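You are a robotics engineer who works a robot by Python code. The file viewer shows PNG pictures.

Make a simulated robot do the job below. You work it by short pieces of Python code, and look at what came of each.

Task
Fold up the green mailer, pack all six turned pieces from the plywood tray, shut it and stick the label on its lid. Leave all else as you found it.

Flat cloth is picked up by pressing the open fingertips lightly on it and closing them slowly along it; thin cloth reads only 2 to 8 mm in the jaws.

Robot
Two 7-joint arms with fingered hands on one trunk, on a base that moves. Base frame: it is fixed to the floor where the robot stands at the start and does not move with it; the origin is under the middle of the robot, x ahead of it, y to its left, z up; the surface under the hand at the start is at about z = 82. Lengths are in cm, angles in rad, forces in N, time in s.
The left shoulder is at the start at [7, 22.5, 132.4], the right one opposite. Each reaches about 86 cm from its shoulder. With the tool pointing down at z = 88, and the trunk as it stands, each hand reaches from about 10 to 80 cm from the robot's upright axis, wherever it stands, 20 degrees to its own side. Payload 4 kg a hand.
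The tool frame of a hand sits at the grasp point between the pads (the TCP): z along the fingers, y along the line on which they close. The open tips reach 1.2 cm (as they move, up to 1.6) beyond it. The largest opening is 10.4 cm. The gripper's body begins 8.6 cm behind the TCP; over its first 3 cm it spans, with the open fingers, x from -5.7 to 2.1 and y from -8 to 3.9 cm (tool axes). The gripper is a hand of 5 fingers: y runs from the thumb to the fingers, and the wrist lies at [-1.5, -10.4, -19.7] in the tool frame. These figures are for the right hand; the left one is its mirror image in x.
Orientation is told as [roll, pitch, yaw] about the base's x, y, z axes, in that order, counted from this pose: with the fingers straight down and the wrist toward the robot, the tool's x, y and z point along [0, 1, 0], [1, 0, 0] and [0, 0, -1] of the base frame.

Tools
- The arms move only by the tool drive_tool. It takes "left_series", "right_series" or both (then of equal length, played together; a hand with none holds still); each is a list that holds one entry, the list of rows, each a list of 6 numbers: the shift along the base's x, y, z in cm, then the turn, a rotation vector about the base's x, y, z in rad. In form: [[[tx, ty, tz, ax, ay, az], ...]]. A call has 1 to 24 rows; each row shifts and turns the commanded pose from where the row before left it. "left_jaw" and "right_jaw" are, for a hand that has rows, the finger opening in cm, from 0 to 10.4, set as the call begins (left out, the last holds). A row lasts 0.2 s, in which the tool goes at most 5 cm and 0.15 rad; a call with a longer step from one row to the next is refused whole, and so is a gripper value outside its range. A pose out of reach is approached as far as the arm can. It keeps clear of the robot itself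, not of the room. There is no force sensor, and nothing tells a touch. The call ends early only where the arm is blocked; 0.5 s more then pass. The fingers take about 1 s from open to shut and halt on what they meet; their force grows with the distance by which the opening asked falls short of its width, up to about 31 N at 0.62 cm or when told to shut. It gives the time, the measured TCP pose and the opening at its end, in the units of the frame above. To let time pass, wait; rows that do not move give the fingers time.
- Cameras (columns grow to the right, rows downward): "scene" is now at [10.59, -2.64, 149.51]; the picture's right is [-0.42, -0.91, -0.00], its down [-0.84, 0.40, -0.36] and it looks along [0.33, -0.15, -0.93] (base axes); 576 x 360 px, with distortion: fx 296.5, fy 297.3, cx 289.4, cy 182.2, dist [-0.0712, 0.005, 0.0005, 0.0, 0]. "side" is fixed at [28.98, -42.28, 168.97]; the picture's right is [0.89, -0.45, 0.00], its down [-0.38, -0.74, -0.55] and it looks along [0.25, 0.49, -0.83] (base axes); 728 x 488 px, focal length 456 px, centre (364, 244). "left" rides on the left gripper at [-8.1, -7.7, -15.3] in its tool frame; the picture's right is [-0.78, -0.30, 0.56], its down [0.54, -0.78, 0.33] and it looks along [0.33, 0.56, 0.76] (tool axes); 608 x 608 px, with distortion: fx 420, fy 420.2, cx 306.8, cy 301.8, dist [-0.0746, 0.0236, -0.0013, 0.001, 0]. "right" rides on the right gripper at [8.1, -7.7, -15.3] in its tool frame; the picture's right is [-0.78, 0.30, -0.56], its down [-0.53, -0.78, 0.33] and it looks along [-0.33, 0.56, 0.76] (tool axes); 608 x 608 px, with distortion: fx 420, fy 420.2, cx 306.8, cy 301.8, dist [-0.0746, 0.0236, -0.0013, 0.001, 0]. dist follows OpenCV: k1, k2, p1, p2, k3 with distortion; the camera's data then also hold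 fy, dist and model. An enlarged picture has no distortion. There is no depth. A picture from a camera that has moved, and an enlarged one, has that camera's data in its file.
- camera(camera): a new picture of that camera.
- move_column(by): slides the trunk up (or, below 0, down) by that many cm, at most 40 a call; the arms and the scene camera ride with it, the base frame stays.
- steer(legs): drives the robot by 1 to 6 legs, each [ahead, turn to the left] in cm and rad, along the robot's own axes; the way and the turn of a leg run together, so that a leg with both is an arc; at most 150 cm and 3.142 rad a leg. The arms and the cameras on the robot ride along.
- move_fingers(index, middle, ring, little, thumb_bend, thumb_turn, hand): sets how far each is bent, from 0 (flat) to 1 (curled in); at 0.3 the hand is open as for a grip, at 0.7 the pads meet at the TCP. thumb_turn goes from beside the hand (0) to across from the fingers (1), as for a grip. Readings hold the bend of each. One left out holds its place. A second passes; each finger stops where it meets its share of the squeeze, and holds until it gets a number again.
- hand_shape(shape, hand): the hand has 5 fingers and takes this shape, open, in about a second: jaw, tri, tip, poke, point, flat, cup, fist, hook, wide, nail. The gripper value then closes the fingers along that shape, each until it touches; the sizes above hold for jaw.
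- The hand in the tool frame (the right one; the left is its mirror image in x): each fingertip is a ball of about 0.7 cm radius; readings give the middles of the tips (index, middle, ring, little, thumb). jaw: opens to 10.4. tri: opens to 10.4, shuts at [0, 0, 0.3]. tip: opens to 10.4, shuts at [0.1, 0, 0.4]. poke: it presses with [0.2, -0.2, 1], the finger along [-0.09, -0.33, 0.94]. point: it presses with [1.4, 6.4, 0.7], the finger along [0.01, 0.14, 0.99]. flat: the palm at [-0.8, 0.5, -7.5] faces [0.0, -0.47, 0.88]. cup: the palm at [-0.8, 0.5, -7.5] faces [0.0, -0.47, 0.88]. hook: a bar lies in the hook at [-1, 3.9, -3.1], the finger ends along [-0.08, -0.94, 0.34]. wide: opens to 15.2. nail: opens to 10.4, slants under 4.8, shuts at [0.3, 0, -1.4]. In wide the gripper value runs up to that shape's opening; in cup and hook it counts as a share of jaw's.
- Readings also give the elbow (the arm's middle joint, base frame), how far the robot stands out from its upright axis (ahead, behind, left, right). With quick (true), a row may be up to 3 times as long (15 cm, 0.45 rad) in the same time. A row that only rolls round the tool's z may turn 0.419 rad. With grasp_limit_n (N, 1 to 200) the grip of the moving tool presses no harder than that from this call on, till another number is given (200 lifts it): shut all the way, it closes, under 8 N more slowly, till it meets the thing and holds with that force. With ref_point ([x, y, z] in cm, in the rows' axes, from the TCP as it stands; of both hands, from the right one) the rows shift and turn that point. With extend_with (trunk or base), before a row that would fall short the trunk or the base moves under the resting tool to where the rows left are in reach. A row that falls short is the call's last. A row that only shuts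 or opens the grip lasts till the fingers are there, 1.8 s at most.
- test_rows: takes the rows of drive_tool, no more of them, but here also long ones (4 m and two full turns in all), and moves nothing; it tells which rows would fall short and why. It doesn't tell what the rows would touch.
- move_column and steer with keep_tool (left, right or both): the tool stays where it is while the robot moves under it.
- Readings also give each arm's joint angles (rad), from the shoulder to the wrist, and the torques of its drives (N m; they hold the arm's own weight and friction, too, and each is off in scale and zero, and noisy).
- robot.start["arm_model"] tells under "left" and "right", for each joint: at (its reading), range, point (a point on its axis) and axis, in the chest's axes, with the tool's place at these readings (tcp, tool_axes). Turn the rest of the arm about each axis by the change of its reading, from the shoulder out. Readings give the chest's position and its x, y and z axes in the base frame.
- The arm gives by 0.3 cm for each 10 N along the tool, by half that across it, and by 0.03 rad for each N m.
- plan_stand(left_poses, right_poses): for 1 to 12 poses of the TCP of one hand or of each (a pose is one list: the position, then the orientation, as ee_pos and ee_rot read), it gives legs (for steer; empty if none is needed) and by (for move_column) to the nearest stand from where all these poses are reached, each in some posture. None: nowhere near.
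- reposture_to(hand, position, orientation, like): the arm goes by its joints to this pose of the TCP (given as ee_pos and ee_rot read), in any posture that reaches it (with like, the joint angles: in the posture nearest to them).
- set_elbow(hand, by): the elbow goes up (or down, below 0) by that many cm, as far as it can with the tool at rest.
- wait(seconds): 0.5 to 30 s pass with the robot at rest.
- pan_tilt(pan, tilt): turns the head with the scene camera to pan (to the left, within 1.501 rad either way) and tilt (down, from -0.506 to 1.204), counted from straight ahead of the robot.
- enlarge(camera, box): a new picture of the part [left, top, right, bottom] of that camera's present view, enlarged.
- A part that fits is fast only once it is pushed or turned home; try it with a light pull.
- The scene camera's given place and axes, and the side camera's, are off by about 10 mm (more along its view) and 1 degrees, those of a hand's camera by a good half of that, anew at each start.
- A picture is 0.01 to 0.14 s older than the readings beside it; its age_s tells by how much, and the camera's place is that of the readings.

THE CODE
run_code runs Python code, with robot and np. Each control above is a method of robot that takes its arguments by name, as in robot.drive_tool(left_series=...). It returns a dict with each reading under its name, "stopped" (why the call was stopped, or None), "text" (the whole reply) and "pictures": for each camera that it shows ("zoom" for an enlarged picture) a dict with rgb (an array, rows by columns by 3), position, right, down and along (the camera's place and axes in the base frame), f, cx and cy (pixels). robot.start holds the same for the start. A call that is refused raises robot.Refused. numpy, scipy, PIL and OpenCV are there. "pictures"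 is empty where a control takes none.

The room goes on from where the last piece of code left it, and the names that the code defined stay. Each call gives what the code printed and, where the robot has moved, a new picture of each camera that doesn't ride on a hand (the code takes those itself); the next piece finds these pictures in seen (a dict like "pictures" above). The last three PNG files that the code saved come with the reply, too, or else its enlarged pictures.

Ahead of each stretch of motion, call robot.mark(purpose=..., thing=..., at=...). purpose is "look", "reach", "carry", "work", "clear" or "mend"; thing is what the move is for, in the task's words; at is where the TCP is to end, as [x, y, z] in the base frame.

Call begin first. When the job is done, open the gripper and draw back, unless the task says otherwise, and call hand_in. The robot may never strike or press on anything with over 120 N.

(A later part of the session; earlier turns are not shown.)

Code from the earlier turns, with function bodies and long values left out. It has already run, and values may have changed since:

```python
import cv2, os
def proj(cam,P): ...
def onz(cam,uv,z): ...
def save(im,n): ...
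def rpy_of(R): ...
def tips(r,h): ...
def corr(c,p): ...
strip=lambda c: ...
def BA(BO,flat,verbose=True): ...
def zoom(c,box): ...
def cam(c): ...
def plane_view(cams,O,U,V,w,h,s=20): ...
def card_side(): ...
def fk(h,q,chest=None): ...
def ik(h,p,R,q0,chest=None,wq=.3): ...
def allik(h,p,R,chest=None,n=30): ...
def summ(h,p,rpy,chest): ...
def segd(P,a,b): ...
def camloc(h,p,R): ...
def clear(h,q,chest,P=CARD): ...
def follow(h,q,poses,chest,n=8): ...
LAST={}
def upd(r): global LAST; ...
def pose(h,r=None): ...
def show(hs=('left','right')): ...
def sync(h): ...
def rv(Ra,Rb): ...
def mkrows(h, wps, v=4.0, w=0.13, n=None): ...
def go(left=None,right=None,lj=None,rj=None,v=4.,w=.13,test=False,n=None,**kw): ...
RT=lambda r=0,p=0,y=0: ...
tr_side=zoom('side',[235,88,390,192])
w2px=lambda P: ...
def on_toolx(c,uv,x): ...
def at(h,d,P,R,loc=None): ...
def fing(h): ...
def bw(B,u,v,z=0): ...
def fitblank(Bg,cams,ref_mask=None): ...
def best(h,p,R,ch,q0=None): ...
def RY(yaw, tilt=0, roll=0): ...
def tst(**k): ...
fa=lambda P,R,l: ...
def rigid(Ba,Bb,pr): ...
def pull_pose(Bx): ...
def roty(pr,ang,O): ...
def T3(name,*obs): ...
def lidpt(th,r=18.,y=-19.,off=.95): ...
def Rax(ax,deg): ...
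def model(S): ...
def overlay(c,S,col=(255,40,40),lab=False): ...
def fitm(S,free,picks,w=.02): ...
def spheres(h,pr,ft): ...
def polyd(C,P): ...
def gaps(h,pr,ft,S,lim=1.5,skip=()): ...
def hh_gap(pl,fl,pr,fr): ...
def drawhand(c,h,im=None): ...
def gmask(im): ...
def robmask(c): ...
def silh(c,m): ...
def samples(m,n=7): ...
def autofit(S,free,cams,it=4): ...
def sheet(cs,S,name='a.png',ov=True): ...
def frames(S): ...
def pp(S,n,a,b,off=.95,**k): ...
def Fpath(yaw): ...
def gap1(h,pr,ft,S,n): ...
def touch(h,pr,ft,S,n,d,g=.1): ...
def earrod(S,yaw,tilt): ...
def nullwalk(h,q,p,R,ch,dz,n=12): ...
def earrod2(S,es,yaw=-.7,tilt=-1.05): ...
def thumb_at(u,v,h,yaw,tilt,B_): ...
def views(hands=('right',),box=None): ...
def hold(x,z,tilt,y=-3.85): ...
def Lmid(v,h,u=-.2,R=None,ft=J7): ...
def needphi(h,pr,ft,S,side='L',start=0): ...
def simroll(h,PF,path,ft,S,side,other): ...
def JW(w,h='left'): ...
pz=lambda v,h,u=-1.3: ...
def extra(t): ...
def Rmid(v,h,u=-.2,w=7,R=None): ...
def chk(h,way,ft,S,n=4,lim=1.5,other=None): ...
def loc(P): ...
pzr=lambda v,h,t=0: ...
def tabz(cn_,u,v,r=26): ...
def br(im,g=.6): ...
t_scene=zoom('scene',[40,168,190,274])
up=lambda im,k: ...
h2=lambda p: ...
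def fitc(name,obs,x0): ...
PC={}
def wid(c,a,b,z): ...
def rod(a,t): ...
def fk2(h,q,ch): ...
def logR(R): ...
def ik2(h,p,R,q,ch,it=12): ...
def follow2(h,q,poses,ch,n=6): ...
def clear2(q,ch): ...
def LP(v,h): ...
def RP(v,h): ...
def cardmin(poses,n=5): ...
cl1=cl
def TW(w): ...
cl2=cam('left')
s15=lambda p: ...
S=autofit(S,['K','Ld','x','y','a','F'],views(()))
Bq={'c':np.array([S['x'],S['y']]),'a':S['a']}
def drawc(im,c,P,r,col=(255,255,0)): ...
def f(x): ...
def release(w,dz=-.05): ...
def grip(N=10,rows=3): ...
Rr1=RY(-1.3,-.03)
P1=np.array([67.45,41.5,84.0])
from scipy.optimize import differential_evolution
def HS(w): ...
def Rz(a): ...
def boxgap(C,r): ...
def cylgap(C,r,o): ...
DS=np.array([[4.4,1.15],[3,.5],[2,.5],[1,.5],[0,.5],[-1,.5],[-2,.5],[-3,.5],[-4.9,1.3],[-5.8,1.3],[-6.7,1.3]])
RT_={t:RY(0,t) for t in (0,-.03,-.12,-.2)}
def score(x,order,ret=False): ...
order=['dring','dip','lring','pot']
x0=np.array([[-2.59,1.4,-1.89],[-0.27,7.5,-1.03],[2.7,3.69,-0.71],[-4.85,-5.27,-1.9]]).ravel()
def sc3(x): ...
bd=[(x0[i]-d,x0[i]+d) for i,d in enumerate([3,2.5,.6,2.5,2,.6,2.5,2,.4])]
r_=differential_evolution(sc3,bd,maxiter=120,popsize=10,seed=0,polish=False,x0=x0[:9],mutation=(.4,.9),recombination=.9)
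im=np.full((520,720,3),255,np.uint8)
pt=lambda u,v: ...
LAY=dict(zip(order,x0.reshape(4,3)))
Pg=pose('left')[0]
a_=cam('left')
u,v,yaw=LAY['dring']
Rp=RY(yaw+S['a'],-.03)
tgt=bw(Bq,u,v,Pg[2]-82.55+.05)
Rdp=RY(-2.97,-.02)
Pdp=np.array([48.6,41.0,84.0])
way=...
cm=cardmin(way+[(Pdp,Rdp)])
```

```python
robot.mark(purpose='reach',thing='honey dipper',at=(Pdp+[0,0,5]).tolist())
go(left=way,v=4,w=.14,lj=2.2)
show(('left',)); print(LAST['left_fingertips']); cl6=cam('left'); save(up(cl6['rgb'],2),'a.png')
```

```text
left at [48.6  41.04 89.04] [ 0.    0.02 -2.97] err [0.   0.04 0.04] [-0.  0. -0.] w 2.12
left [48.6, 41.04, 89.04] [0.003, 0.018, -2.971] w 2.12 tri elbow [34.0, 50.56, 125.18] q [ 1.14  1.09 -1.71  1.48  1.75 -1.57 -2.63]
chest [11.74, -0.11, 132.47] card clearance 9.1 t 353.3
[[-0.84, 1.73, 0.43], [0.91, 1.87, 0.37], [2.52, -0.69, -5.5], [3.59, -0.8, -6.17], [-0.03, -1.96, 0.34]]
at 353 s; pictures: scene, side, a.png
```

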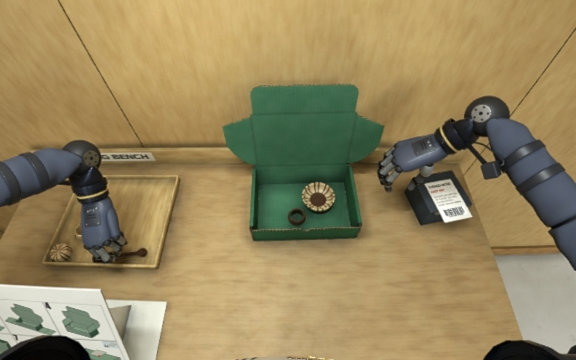

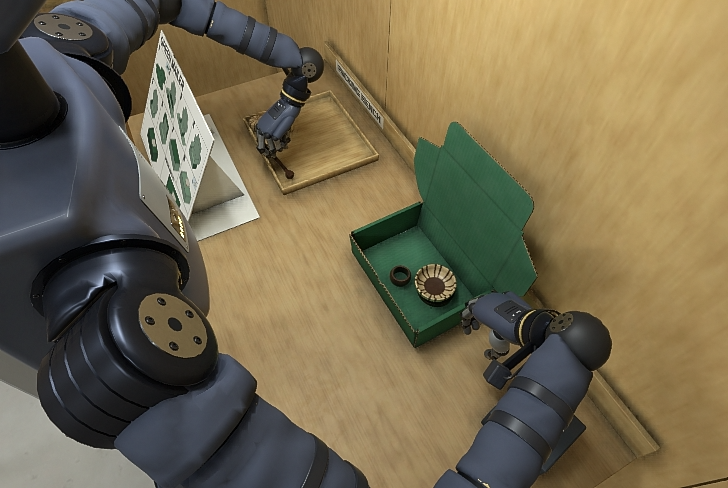

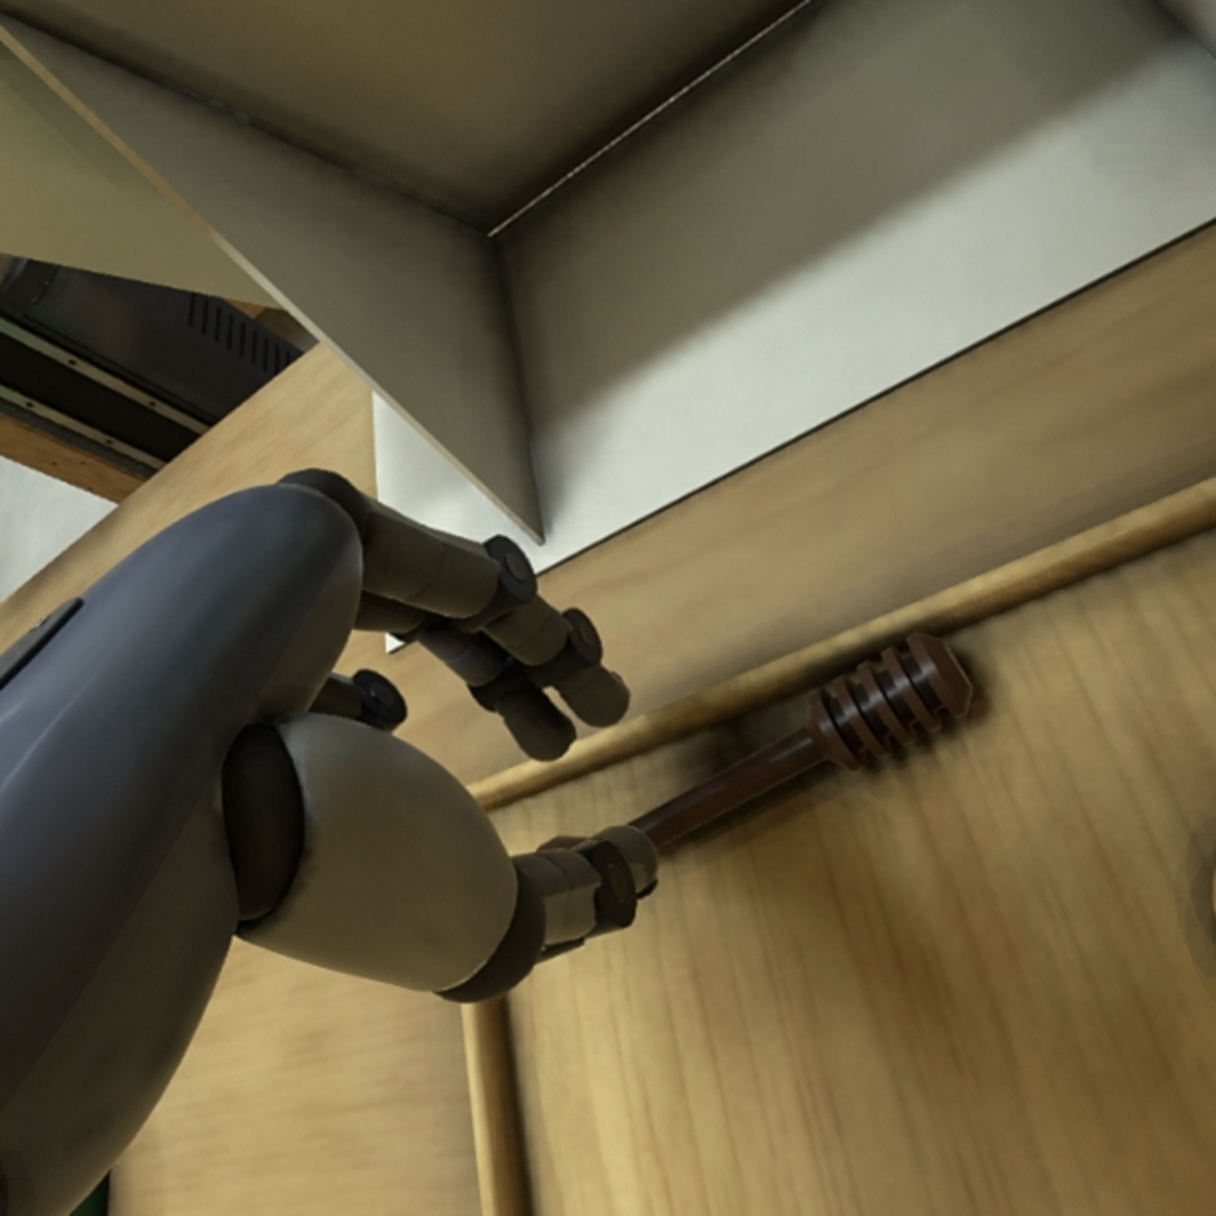

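```python
def plane(c,a,b):
    A=onz(c,a,80)-c['position']; B=onz(c,b,80)-c['position']; n=np.cross(A,B); n/=np.linalg.norm(n); return n,n@c['position']
def line_at(pls,y):
    A=np.array([[n[0],n[2]] for n,d in pls]); b=np.array([d-n[1]*y for n,d in pls]); x=np.linalg.lstsq(A,b,rcond=None)[0]; return x.round(2),(A@x-b).round(2)
sh=[plane(cl6,h2((650,833)),h2((815,742))),plane(cl1,h2((965,585)),h2((1140,765))),plane(cl2,s15((665,330)),s15((845,500))),plane(tr_side,h2((365,636)),h2((487,782)))]
rm=[plane(cl6,h2((480,793)),h2((1216,488))),plane(cl1,h2((958,390)),h2((1216,720))),plane(tr_side,h2((88,282)),h2((450,947)))]
for y in (39,41,43): print(y,'shaft',line_at(sh,y),'rim',line_at(rm,y))
print('rim foot',onz(cl6,h2((490,812)),82.55),onz(cl6,h2((780,700)),82.55),onz(cl6,h2((1216,527)),82.55))
print('head end',onz(cl6,h2((965,665)),83.8),'junction',onz(cl6,h2((818,740)),83.7))
for t in (-.02,.1,.2):
    R=RY(-2.97,t); C,r,nm=spheres('left',(np.array([48.6,40.6,84.05]),R),TW(1.8))
    d=np.hypot(np.maximum(C[:,0]-46.15,0),np.maximum(C[:,2]-83.9,0))-r; print(t,nm[d.argmin()],d.min().round(2),(np.array([48.6,40.6,84.05])+TW(1.8)[[0,1,4]]@R.T).round(2).tolist(),cardmin([(np.array([48.6,40.6,84.05]),R)]))
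```

```text
39 shaft (array([48.84, 83.4 ]), array([-0.04,  0.09, -0.03,  0.03])) rim (array([45.85, 83.73]), array([-0.02,  0.03,  0.01]))
41 shaft (array([48.52, 83.45]), array([-0.04,  0.09, -0.03,  0.03])) rim (array([45.85, 83.74]), array([-0.01,  0.01,  0.  ]))
43 shaft (array([48.2, 83.5]), array([-0.04,  0.1 , -0.02,  0.03])) rim (array([45.85, 83.76]), array([ 0.01, -0.01, -0.  ]))
rim foot [46.22 32.9  82.55] [46.18 43.86 82.55] [46.16 55.35 82.55]
head end [47.52 49.02 83.8 ] junction [48.   44.93 83.7 ]
-0.02 tip1 -0.45 [[46.93, 41.22, 83.59], [47.23, 39.46, 83.62], [50.19, 40.86, 83.71]] (7.1, array([ 1.06,  1.01, -1.73,  1.35,  1.74, -1.48, -2.67]), np.float64(0.01))
0.1 tip1 -0.18 [[46.88, 41.22, 83.78], [47.19, 39.45, 83.81], [50.13, 40.86, 83.52]] (7.4, array([ 1.05,  0.92, -1.74,  1.2 ,  1.8 , -1.6 , -2.74]), np.float64(0.03))
0.2 tip0 0.02 [[46.87, 41.21, 83.94], [47.18, 39.45, 83.97], [50.07, 40.85, 83.37]] (7.2, array([ 1.04,  0.85, -1.74,  1.06,  1.85, -1.7 , -2.8 ]), np.float64(0.0))
at 353 s; pictures: none, as the robot has not moved
```

```python
Rdp=RY(-2.98,.1); Pdp=np.array([48.75,40.7,83.95])
robot.mark(purpose='reach',thing='honey dipper',at=Pdp.tolist())
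go(left=[(Pdp+[0,0,2],Rdp),(Pdp,Rdp)],lj=1.9,v=1.3)
print(tips(LAST,'left').round(2)); a_=cam('left')
grip(10)
b_=cam('left')
save(np.hstack([a_['rgb'],b_['rgb']]),'a.png'); print(tips(LAST,'left').round(2))
```

```text
left at [48.86 40.81 84.02] [ 0.   -0.1  -2.98] err [0.11 0.11 0.07] [-0.  0.  0.] w 2.04
[[46.98 41.42 83.8 ]
 [47.39 39.66 83.84]
 [50.51 38.54 89.42]
 [50.87 37.52 90.08]
 [50.49 41.08 83.54]]
left at [48.63 40.77 84.06] [ 0.   -0.1  -2.98] err [-0.12  0.07  0.11] [-0.  0.  0.] w 0.61
grip 0.61 [[-0.83, 0.91, 0.41], [0.93, 0.91, 0.43], [0.01, -0.96, 0.19]]
[[47.56 41.43 83.75]
 [47.84 39.7  83.73]
 [50.34 38.59 90.38]
 [50.61 37.46 90.79]
 [49.55 40.91 83.77]]
at 356 s; pictures: scene, side, a.png
```

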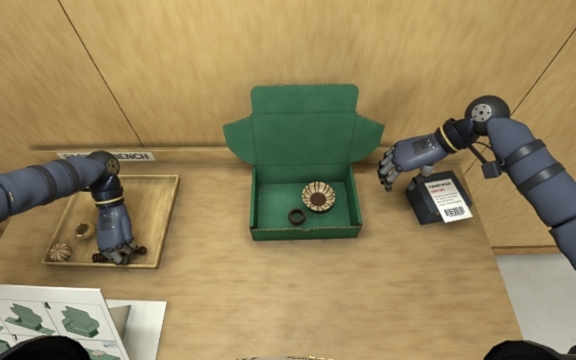

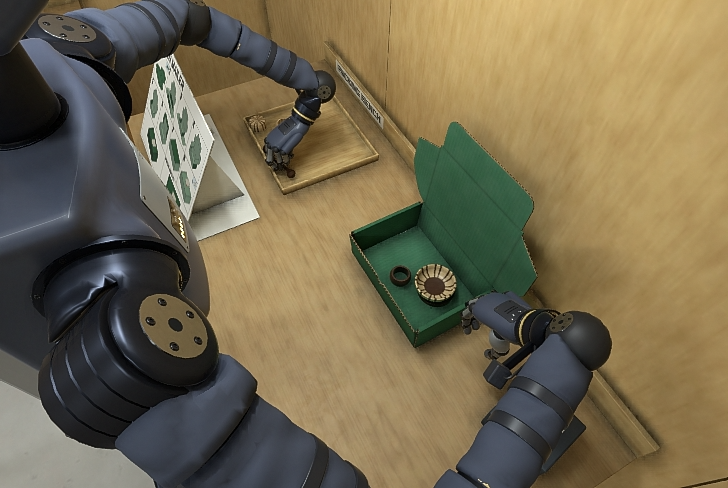

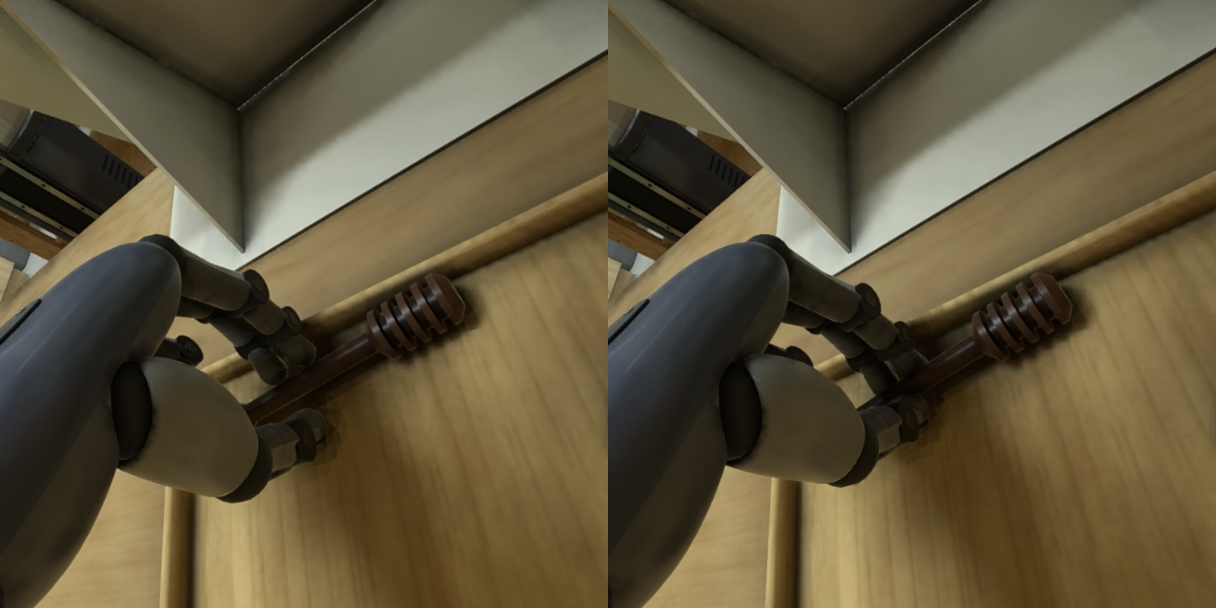

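```python
Pg=pose('left')[0]
u,v,yaw=LAY['dip']; Rp=RY(yaw+S['a'],.0); tgt=bw(Bq,u+.25,v,Pg[2]-82.55+.1)
robot.mark(purpose='carry',thing='honey dipper',at=tgt.tolist())
go(left=[(Pdp+[.1,0,1.5],Rdp),(Pdp+[.5,-.3,4],Rdp)],v=1.1)
print(LAST['left_width'],LAST['left_fingertips']); save(np.hstack([b_['rgb'],cam('left')['rgb']]),'a.png')
way=[(np.array([51,36,92.5]),RY(-2.7,.05)),(np.array([55,24,95.5]),RY(-2.0)),(np.array([59.5,10,95.5]),RY(-1.3)),(tgt+[0,0,10.5],Rp),(tgt+[0,0,6.5],Rp)]
print(tgt,cardmin(way+[(tgt,Rp)])); chk('left',way+[(tgt,Rp)],TW(2),S,lim=.6)
```

```text
left at [49.23 40.59 88.15] [ 0.   -0.1  -2.98] err [-0.02  0.19  0.2 ] [-0.  0.  0.] w 0.6
0.6 [[-0.83, 0.91, 0.41], [0.83, 0.93, 0.23], [2.47, -0.5, -6.47], [3.74, -0.63, -7.0], [0.01, -0.96, 0.19]]
[62.17  4.04 83.86] (7.6, array([ 1.07,  0.53, -1.77,  1.51,  0.95, -0.48,  0.26]), np.float64(0.01))
[62.2  4.  85.5] {'pL': ('thb', 0.5), 'iL': ('thb', 0.5)} 
[62.2  4.  83.9] {'floor': ('tip0', 0.4), 'pL': ('thb', 0.5), 'iL': ('thb', 0.4)}
at 358 s; pictures: scene, side, a.png
```

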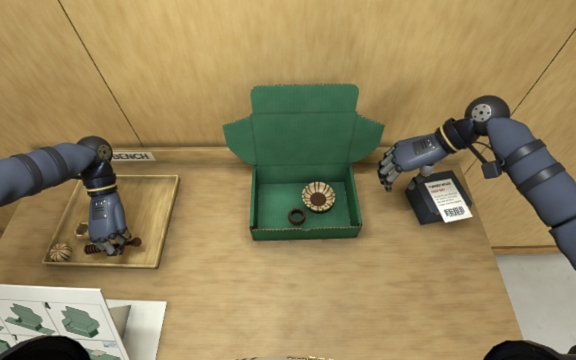

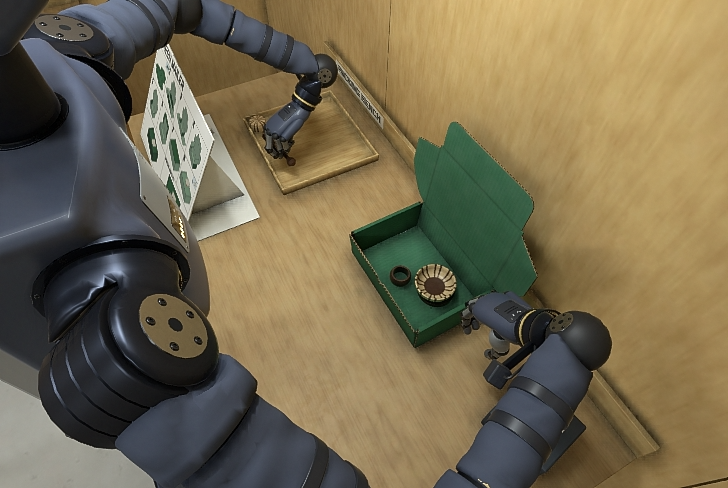

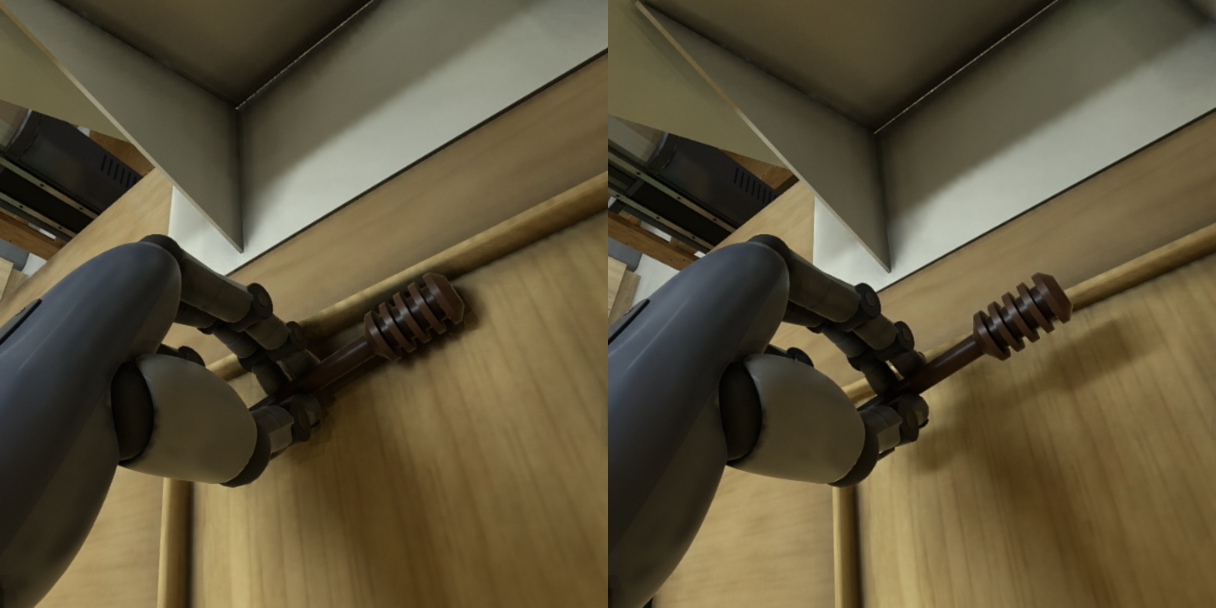

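```python
tst(left=way+[(tgt,Rp)])
ok=go(left=way,v=3.5,w=.14)
a_=cam('left'); print(LAST['left_width'])
if ok and LAST['left_width']>.3:
    go(left=[(tgt,Rp)],v=1.4)
save(np.hstack([a_['rgb'],cam('left')['rgb']]),'a.png'); show(('left',))
```

```text
['every row is in reach']
left at [61.97  4.14 90.53] [ 0.01 -0.   -0.99] err [-0.2   0.1   0.17] [ 0.   -0.01  0.01] w 0.67
0.67
left at [62.29  4.12 83.73] [ 0.01 -0.   -0.99] err [ 0.12  0.08 -0.13] [ 0.   -0.01  0.01] w 0.62
left [62.29, 4.12, 83.73] [0.005, -0.002, -0.988] w 0.62 tri elbow [44.15, 37.76, 117.98] q [ 1.06  0.54 -1.76  1.52  0.93 -0.48  0.27]
chest [11.72, -0.11, 132.39] card clearance 7.5 t 362.8
at 363 s; pictures: scene, side, a.png
```

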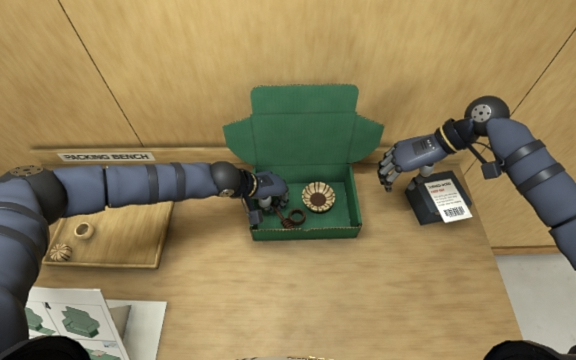

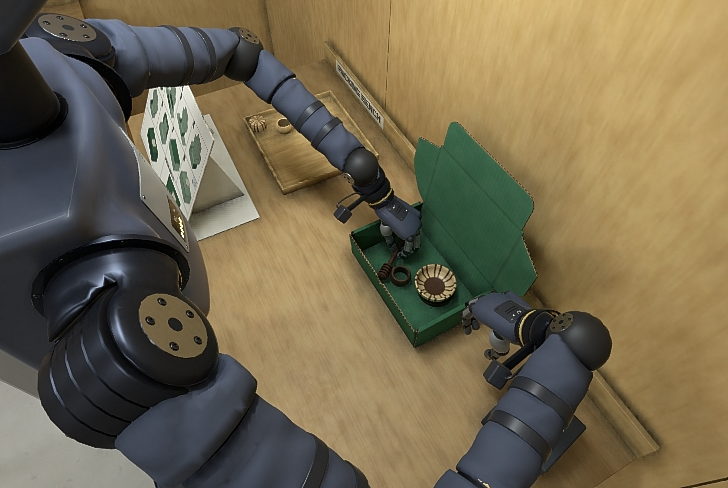

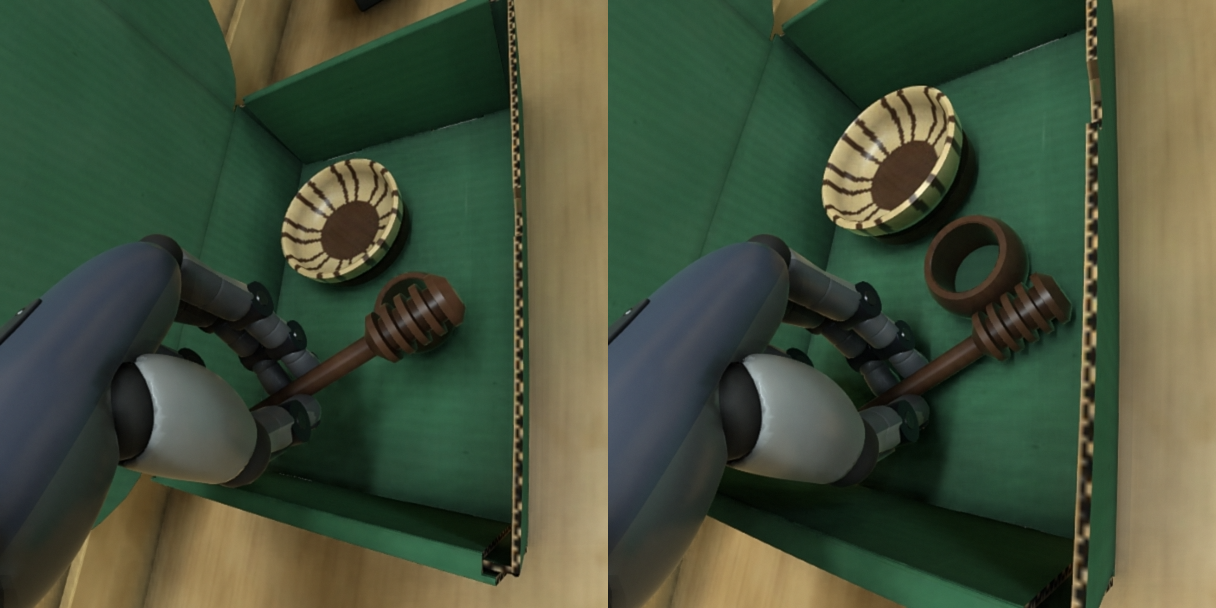

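```python
robot.mark(purpose='clear',thing='honey dipper',at=(tgt+[0,0,10]).tolist())
release(2.2,0)
go(left=[(tgt+[0,0,5],Rp),(tgt+[-.5,.5,9.5],Rp)],v=3.5)
Rr2=RY(-1.57,-.06); P2=np.array([54.6,54.1,84.0])
way=[(np.array([59.5,16,95.5]),RY(-1.3)),(np.array([57,36,94.]),RY(-1.5,-.03)),(np.array([55,50,91.5]),Rr2),(P2+[0,0,5],Rr2)]
cm=cardmin(way+[(P2,Rr2)]); print(cm)
robot.mark(purpose='reach',thing='light ring',at=P2.tolist())
if cm[0]>3: go(left=way,v=4,lj=6.8)
show(('left',))
cl7=cam('left'); im=cl7['rgb'].copy(); drawc(im,cl7,PC['lring'][:3],1.68); save(up(im,2),'a.png')
```

```text
left at [62.27  3.97 83.93] [ 0.01 -0.   -0.99] err [ 0.1  -0.07  0.07] [ 0.   -0.01  0.01] w 2.35
left at [61.71  4.61 93.38] [ 0.01 -0.   -0.99] err [0.04 0.07 0.02] [-0.   -0.01  0.01] w 2.39
(5.3, array([ 0.96,  1.03, -1.64,  0.64,  2.42, -1.3 , -2.28]), np.float64(0.03))
left at [54.88 54.13 89.17] [ 0.    0.06 -1.57] err [0.28 0.03 0.17] [-0. -0. -0.] w 6.56
left [54.88, 54.13, 89.17] [0.003, 0.055, -1.57] w 6.56 tri elbow [31.78, 51.74, 124.67] q [ 1.02  1.15 -1.59  0.83  2.34 -1.32 -2.16]
chest [11.69, -0.02, 132.59] card clearance 7.7 t 369.0
at 369 s; pictures: scene, side, a.png
```

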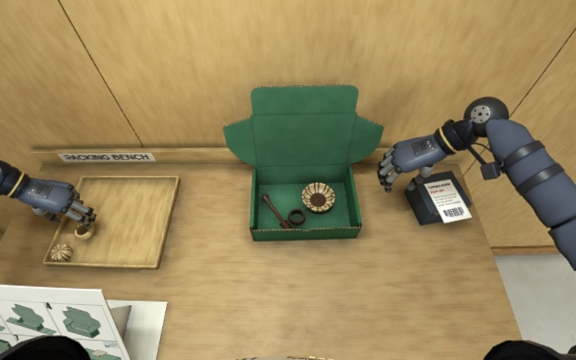

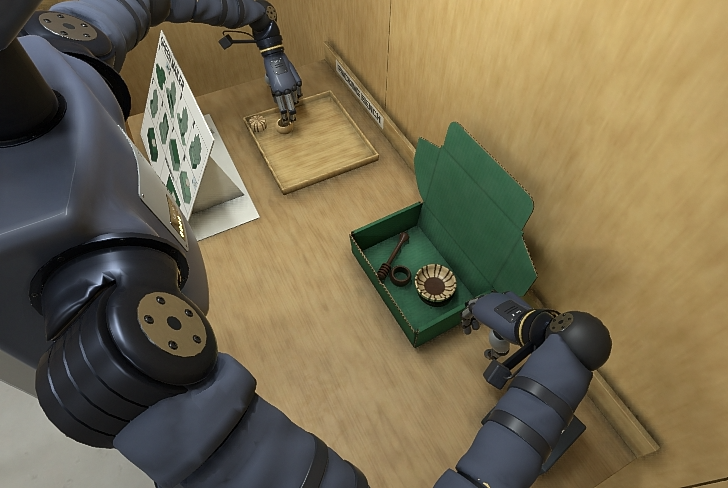

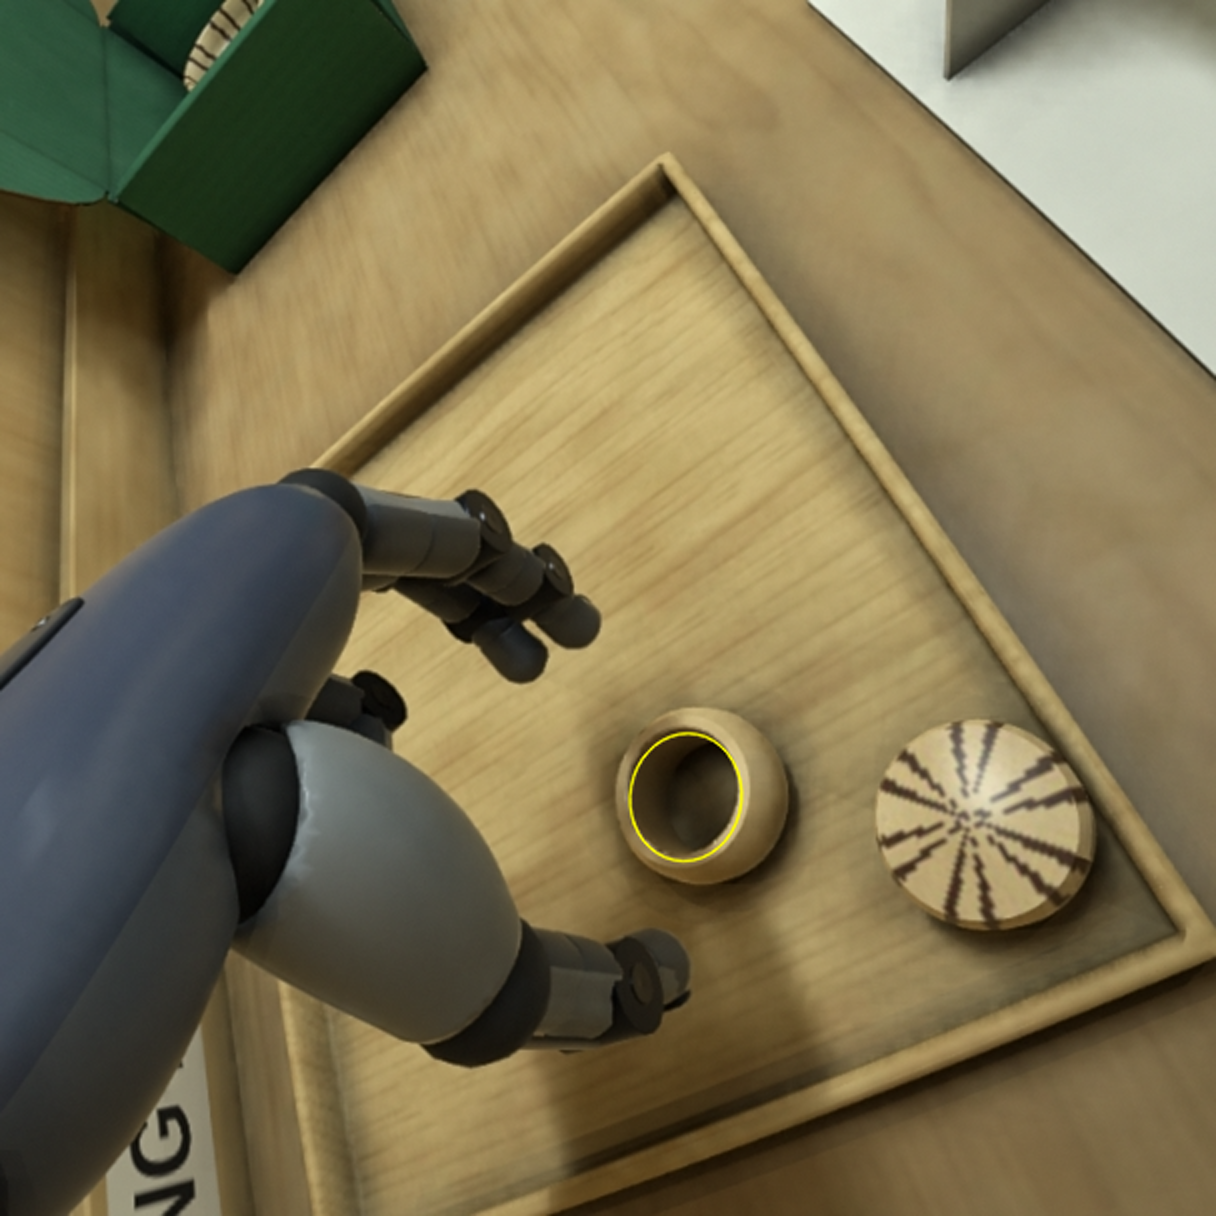

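```python
PC['pot']=T3('pot top',(cl7,h2((967,817))),(tr_side,h2((207,297)))); T3('pot top b',(cl7,h2((967,817))),(t_scene,h2((187,549))))
print([onz(cl7,h2(p),84.4).round(2).tolist() for p in [(877,818),(975,720),(1096,830),(985,930)]])
T3('rim FL',(cl7,h2((1200,940))),(tr_side,h2((88,282))))
print('rim inner',[onz(cl7,h2(p),83.8).round(2).tolist() for p in [(1180,935),(1040,725),(900,1055)]])
c=cam('scene'); u=proj(c,np.array([bw(Bq,0,0,0)]))[0]; zs=zoom('scene',[u[0]-70,u[1]-44,u[0]+70,u[1]+44])
im=zs['rgb'].copy(); drawc(im,zs,bw(Bq,2.2,-4.3,3.3),4.32)
for n_ in ('dring','lring','pot'): drawc(im,zs,bw(Bq,*LAY[n_][:2],1.1),2.3)
u,v,yaw=LAY['dip']; ax=RY(yaw)[:,0]
for d,r in DS: drawc(im,zs,bw(Bq,u+d*ax[0],v+d*ax[1],1.2),r,(255,0,255))
save(up(im,2),'a.png')
```

```text
pot top [48.4  57.87 85.26] [0.02 0.02]
pot top b [48.39 57.9  85.48] [0. 0.]
[[50.37, 56.85, 84.4], [47.27, 55.92, 84.4], [46.34, 59.16, 84.4], [49.4, 60.01, 84.4]]
rim FL [45.8  61.8  83.81] [0.01 0.01]
rim inner [[46.08, 61.58, 83.8], [46.13, 56.59, 83.8], [52.54, 61.63, 83.8]]
at 369 s; pictures: a.png
```

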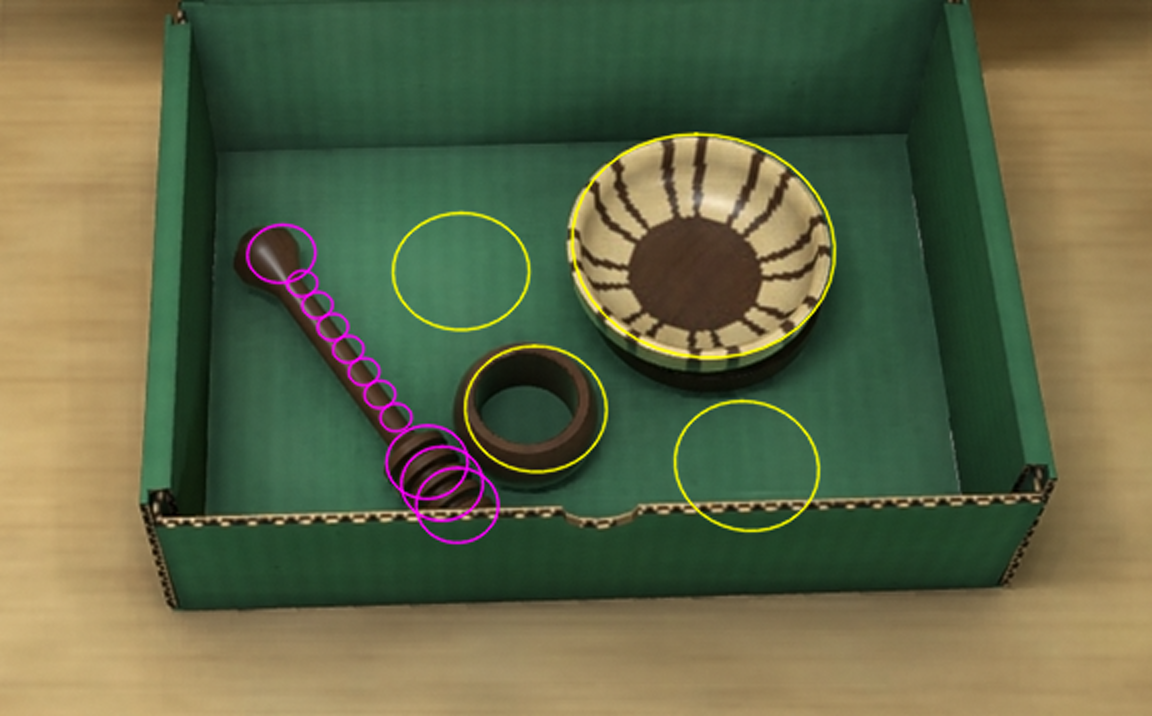

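```python
P2=np.array([54.45,54.05,83.95])
go(left=[(P2,Rr2)],v=1.8)
grip(10)
Pg=pose('left')[0]; a_=cam('left')
u,v,yaw=LAY['lring']; Rp=RY(yaw+S['a'],-.06); tgt=bw(Bq,u,v+.15,Pg[2]-82.55+.05)
if LAST['left_width']>3.3:
    way=[(P2+[0,0,3],Rr2),(np.array([56,48,92.]),RY(-1.5,-.06)),(np.array([60,30,95.5]),RY(-1.2,-.06)),(np.array([63.5,12,95.5]),RY(-.9,-.06)),(tgt+[-.3,1,10.5],Rp),(tgt+[0,0,6],Rp)]
    cm=cardmin(way+[(tgt,Rp)]); print(cm); chk('left',way+[(tgt,Rp)],TW(5.5),S,lim=.8); tst(left=way+[(tgt,Rp)])
    robot.mark(purpose='carry',thing='light ring',at=tgt.tolist())
    if cm[0]>3: go(left=way,v=3.6)
    print(LAST['left_width'],LAST['left_fingertips'])
save(np.hstack([a_['rgb'],cam('left')['rgb']]),'a.png')
```

```text
left at [54.67 53.82 84.1 ] [ 0.    0.06 -1.57] err [ 0.22 -0.23  0.15] [-0. -0.  0.] w 6.56
left at [54.63 53.87 84.14] [ 0.    0.06 -1.57] err [ 0.18 -0.18  0.19] [-0. -0. -0.] w 3.93
grip 3.93 [[-0.88, 2.61, 0.4], [0.83, 2.62, 0.37], [0.02, -2.94, 0.34]]
(5.3, array([ 1.07,  0.37, -1.74,  1.41,  0.7 , -0.69,  0.76]), np.float64(0.01))
[65.   0.5 88.4] {'K': ('f1', 0.8), 'Ld': ('f1', 0.7)} 
[65.   0.5 86.9] {'K': ('f1', 0.6)} 
[65.   0.5 85.4] {'K': ('f1', 0.5)} 
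[65.   0.5 83.9] {'floor': ('tip0', 0.2), 'K': ('f1', 0.5), 'table': ('tip0', 0.6)} 
['every row is in reach']
left at [64.95  0.57 89.99] [ 0.    0.06 -0.67] err [-0.07  0.09  0.1 ] [0. 0. 0.] w 3.96
3.96 [[-0.77, 2.64, 0.34], [0.88, 2.61, 0.4], [2.63, -0.41, -6.55], [3.73, -0.48, -7.14], [0.02, -2.94, 0.34]]
at 376 s; pictures: scene, side, a.png
```

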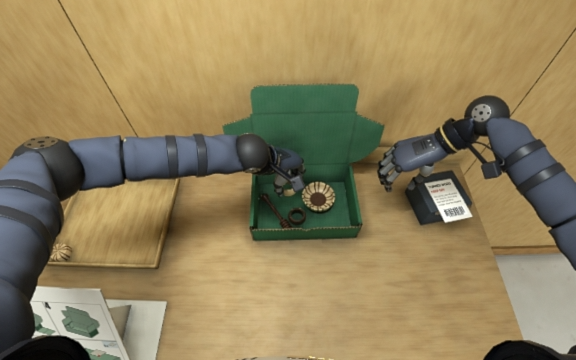

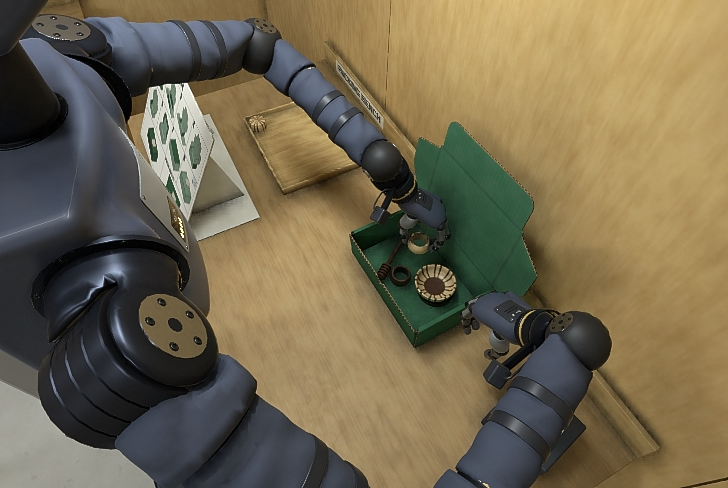

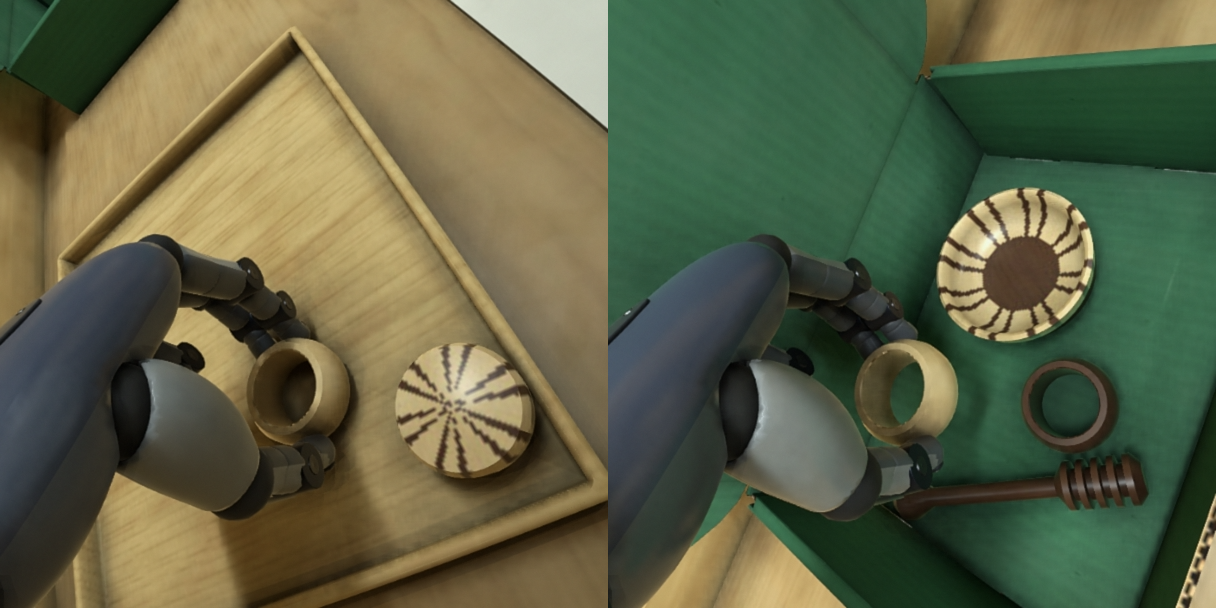

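```python
go(left=[(tgt,Rp)],v=1.6)
robot.mark(purpose='clear',thing='light ring',at=(tgt+[0,0,10]).tolist())
release(5.4)
go(left=[(tgt+[0,0,5],Rp),(tgt+[-.7,.7,9.5],Rp)],v=3.5)
Rr3=RY(-1.68,-.14); P3=np.array([48.25,58.0,84.3])
way=[(np.array([60.5,16,95.5]),RY(-1.15,-.06)),(np.array([54.5,36,94.]),RY(-1.55,-.1)),(np.array([49.5,53,91.5]),Rr3),(P3+[0,0,4.5],Rr3)]
cm=cardmin(way+[(P3,Rr3)]); print(cm)
robot.mark(purpose='reach',thing='lidded pot',at=P3.tolist())
if cm[0]>3: go(left=way,v=4)
show(('left',)); print(cardmin([(P3,Rr3)]))
cl8=cam('left'); im=cl8['rgb'].copy(); drawc(im,cl8,[48.4,57.95,84.8],2.25); 
save(up(im,2),'a.png')
c=cam('side'); u=proj(c,np.array([[48.4,58,85.5]]))[0]; save(zoom('side',[u[0]-30,u[1]-22,u[0]+30,u[1]+18])['rgb'],'b.png')
```

```text
left at [65.13  0.58 83.97] [ 0.    0.06 -0.67] err [0.11 0.1  0.08] [ 0. -0.  0.] w 3.97
left at [65.11  0.45 83.81] [ 0.    0.06 -0.67] err [ 0.09 -0.03 -0.03] [ 0. -0.  0.] w 5.43
left at [64.23  1.16 93.59] [ 0.    0.06 -0.67] err [-0.09 -0.02  0.2 ] [ 0. -0.  0.] w 5.43
(4.3, array([ 1.01,  1.21, -1.83,  0.86,  2.44, -1.2 , -2.39]), np.float64(0.02))
left at [48.34 58.07 88.93] [ 0.    0.14 -1.68] err [0.09 0.07 0.13] [-0. -0. -0.] w 5.43
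left [48.34, 58.07, 88.93] [0.003, 0.136, -1.681] w 5.43 tri elbow [27.88, 53.68, 127.11] q [ 1.1   1.31 -1.78  0.99  2.33 -1.25 -2.3 ]
chest [11.76, 0.0, 132.26] card clearance 5.0 t 384.1
(4.1, array([ 1.  ,  1.21, -1.79,  0.86,  2.42, -1.2 , -2.38]), np.float64(0.02))
at 384 s; pictures: scene, side, a.png, b.png
```

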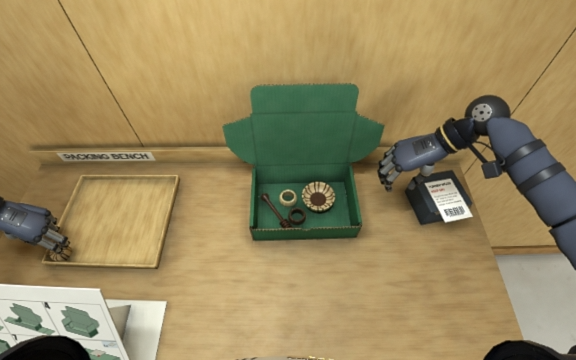

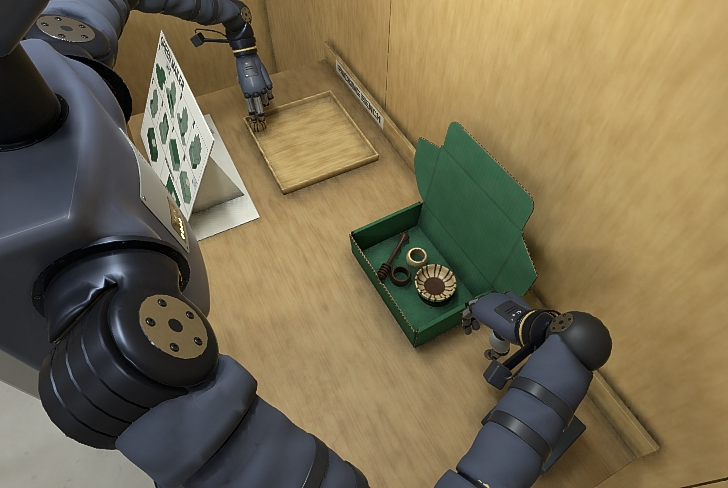

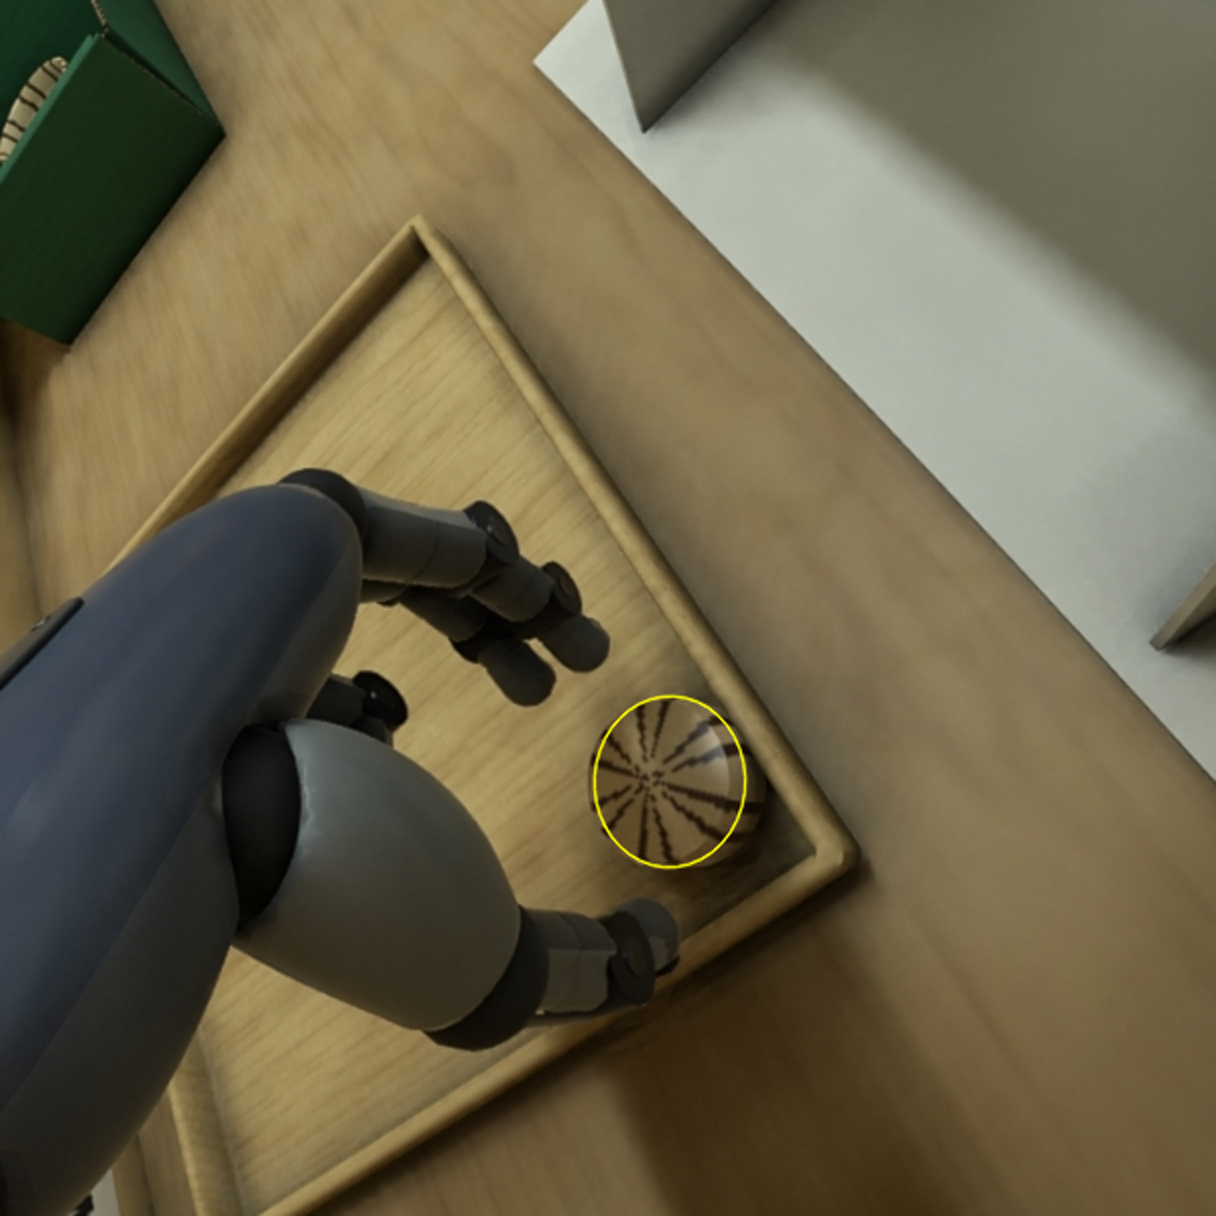

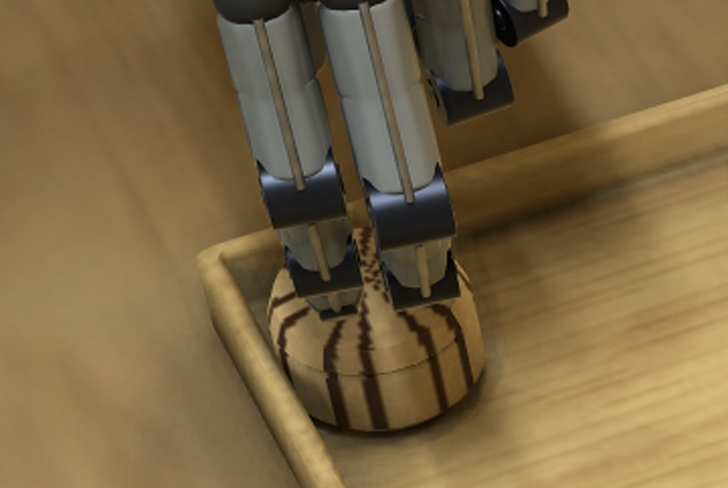

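```python
P3=np.array([48.35,57.9,84.15])
go(left=[(P3,Rr3)],v=1.3)
print(tips(LAST,'left').round(2)[[0,1,4]])
grip(10)
Pg=pose('left')[0]; a_=cam('left'); print(tips(LAST,'left').round(2)[[0,1,4]])
u,v,yaw=LAY['pot']; Rp=RY(yaw+S['a'],-.14); tgt=bw(Bq,u,v,Pg[2]-82.55+.05)
if LAST['left_width']>3.3:
    robot.mark(purpose='carry',thing='lidded pot',at=tgt.tolist())
    go(left=[(P3+[.3,0,1.5],Rr3),(P3+[.8,-.8,4],Rr3)],v=1.3)
    print(LAST['left_width'],LAST['left_fingertips'])
save(np.hstack([a_['rgb'],cam('left')['rgb']]),'a.png')
c=cam('side'); u=proj(c,np.array([[49,57,87.5]]))[0]; save(zoom('side',[u[0]-30,u[1]-22,u[0]+30,u[1]+18])['rgb'],'b.png')
```

```text
left at [48.42 57.97 84.73] [ 0.    0.15 -1.68] err [0.07 0.07 0.58] [ 0.01 -0.    0.  ] w 5.53
[[47.22 54.79 83.81]
 [49.06 54.56 83.83]
 [48.82 61.69 85.  ]]
left at [48.51 58.12 84.72] [ 0.01  0.15 -1.68] err [0.16 0.22 0.57] [ 0.01 -0.01  0.  ] w 3.29
grip 3.29 [[-0.9, 1.68, 0.46], [0.85, 1.81, 0.38], [-0.1, -3.49, 0.33]]
[[47.45 56.64 84.01]
 [49.17 56.31 84.08]
 [48.79 61.61 84.92]]
at 387 s; pictures: scene, side, a.png, b.png
```

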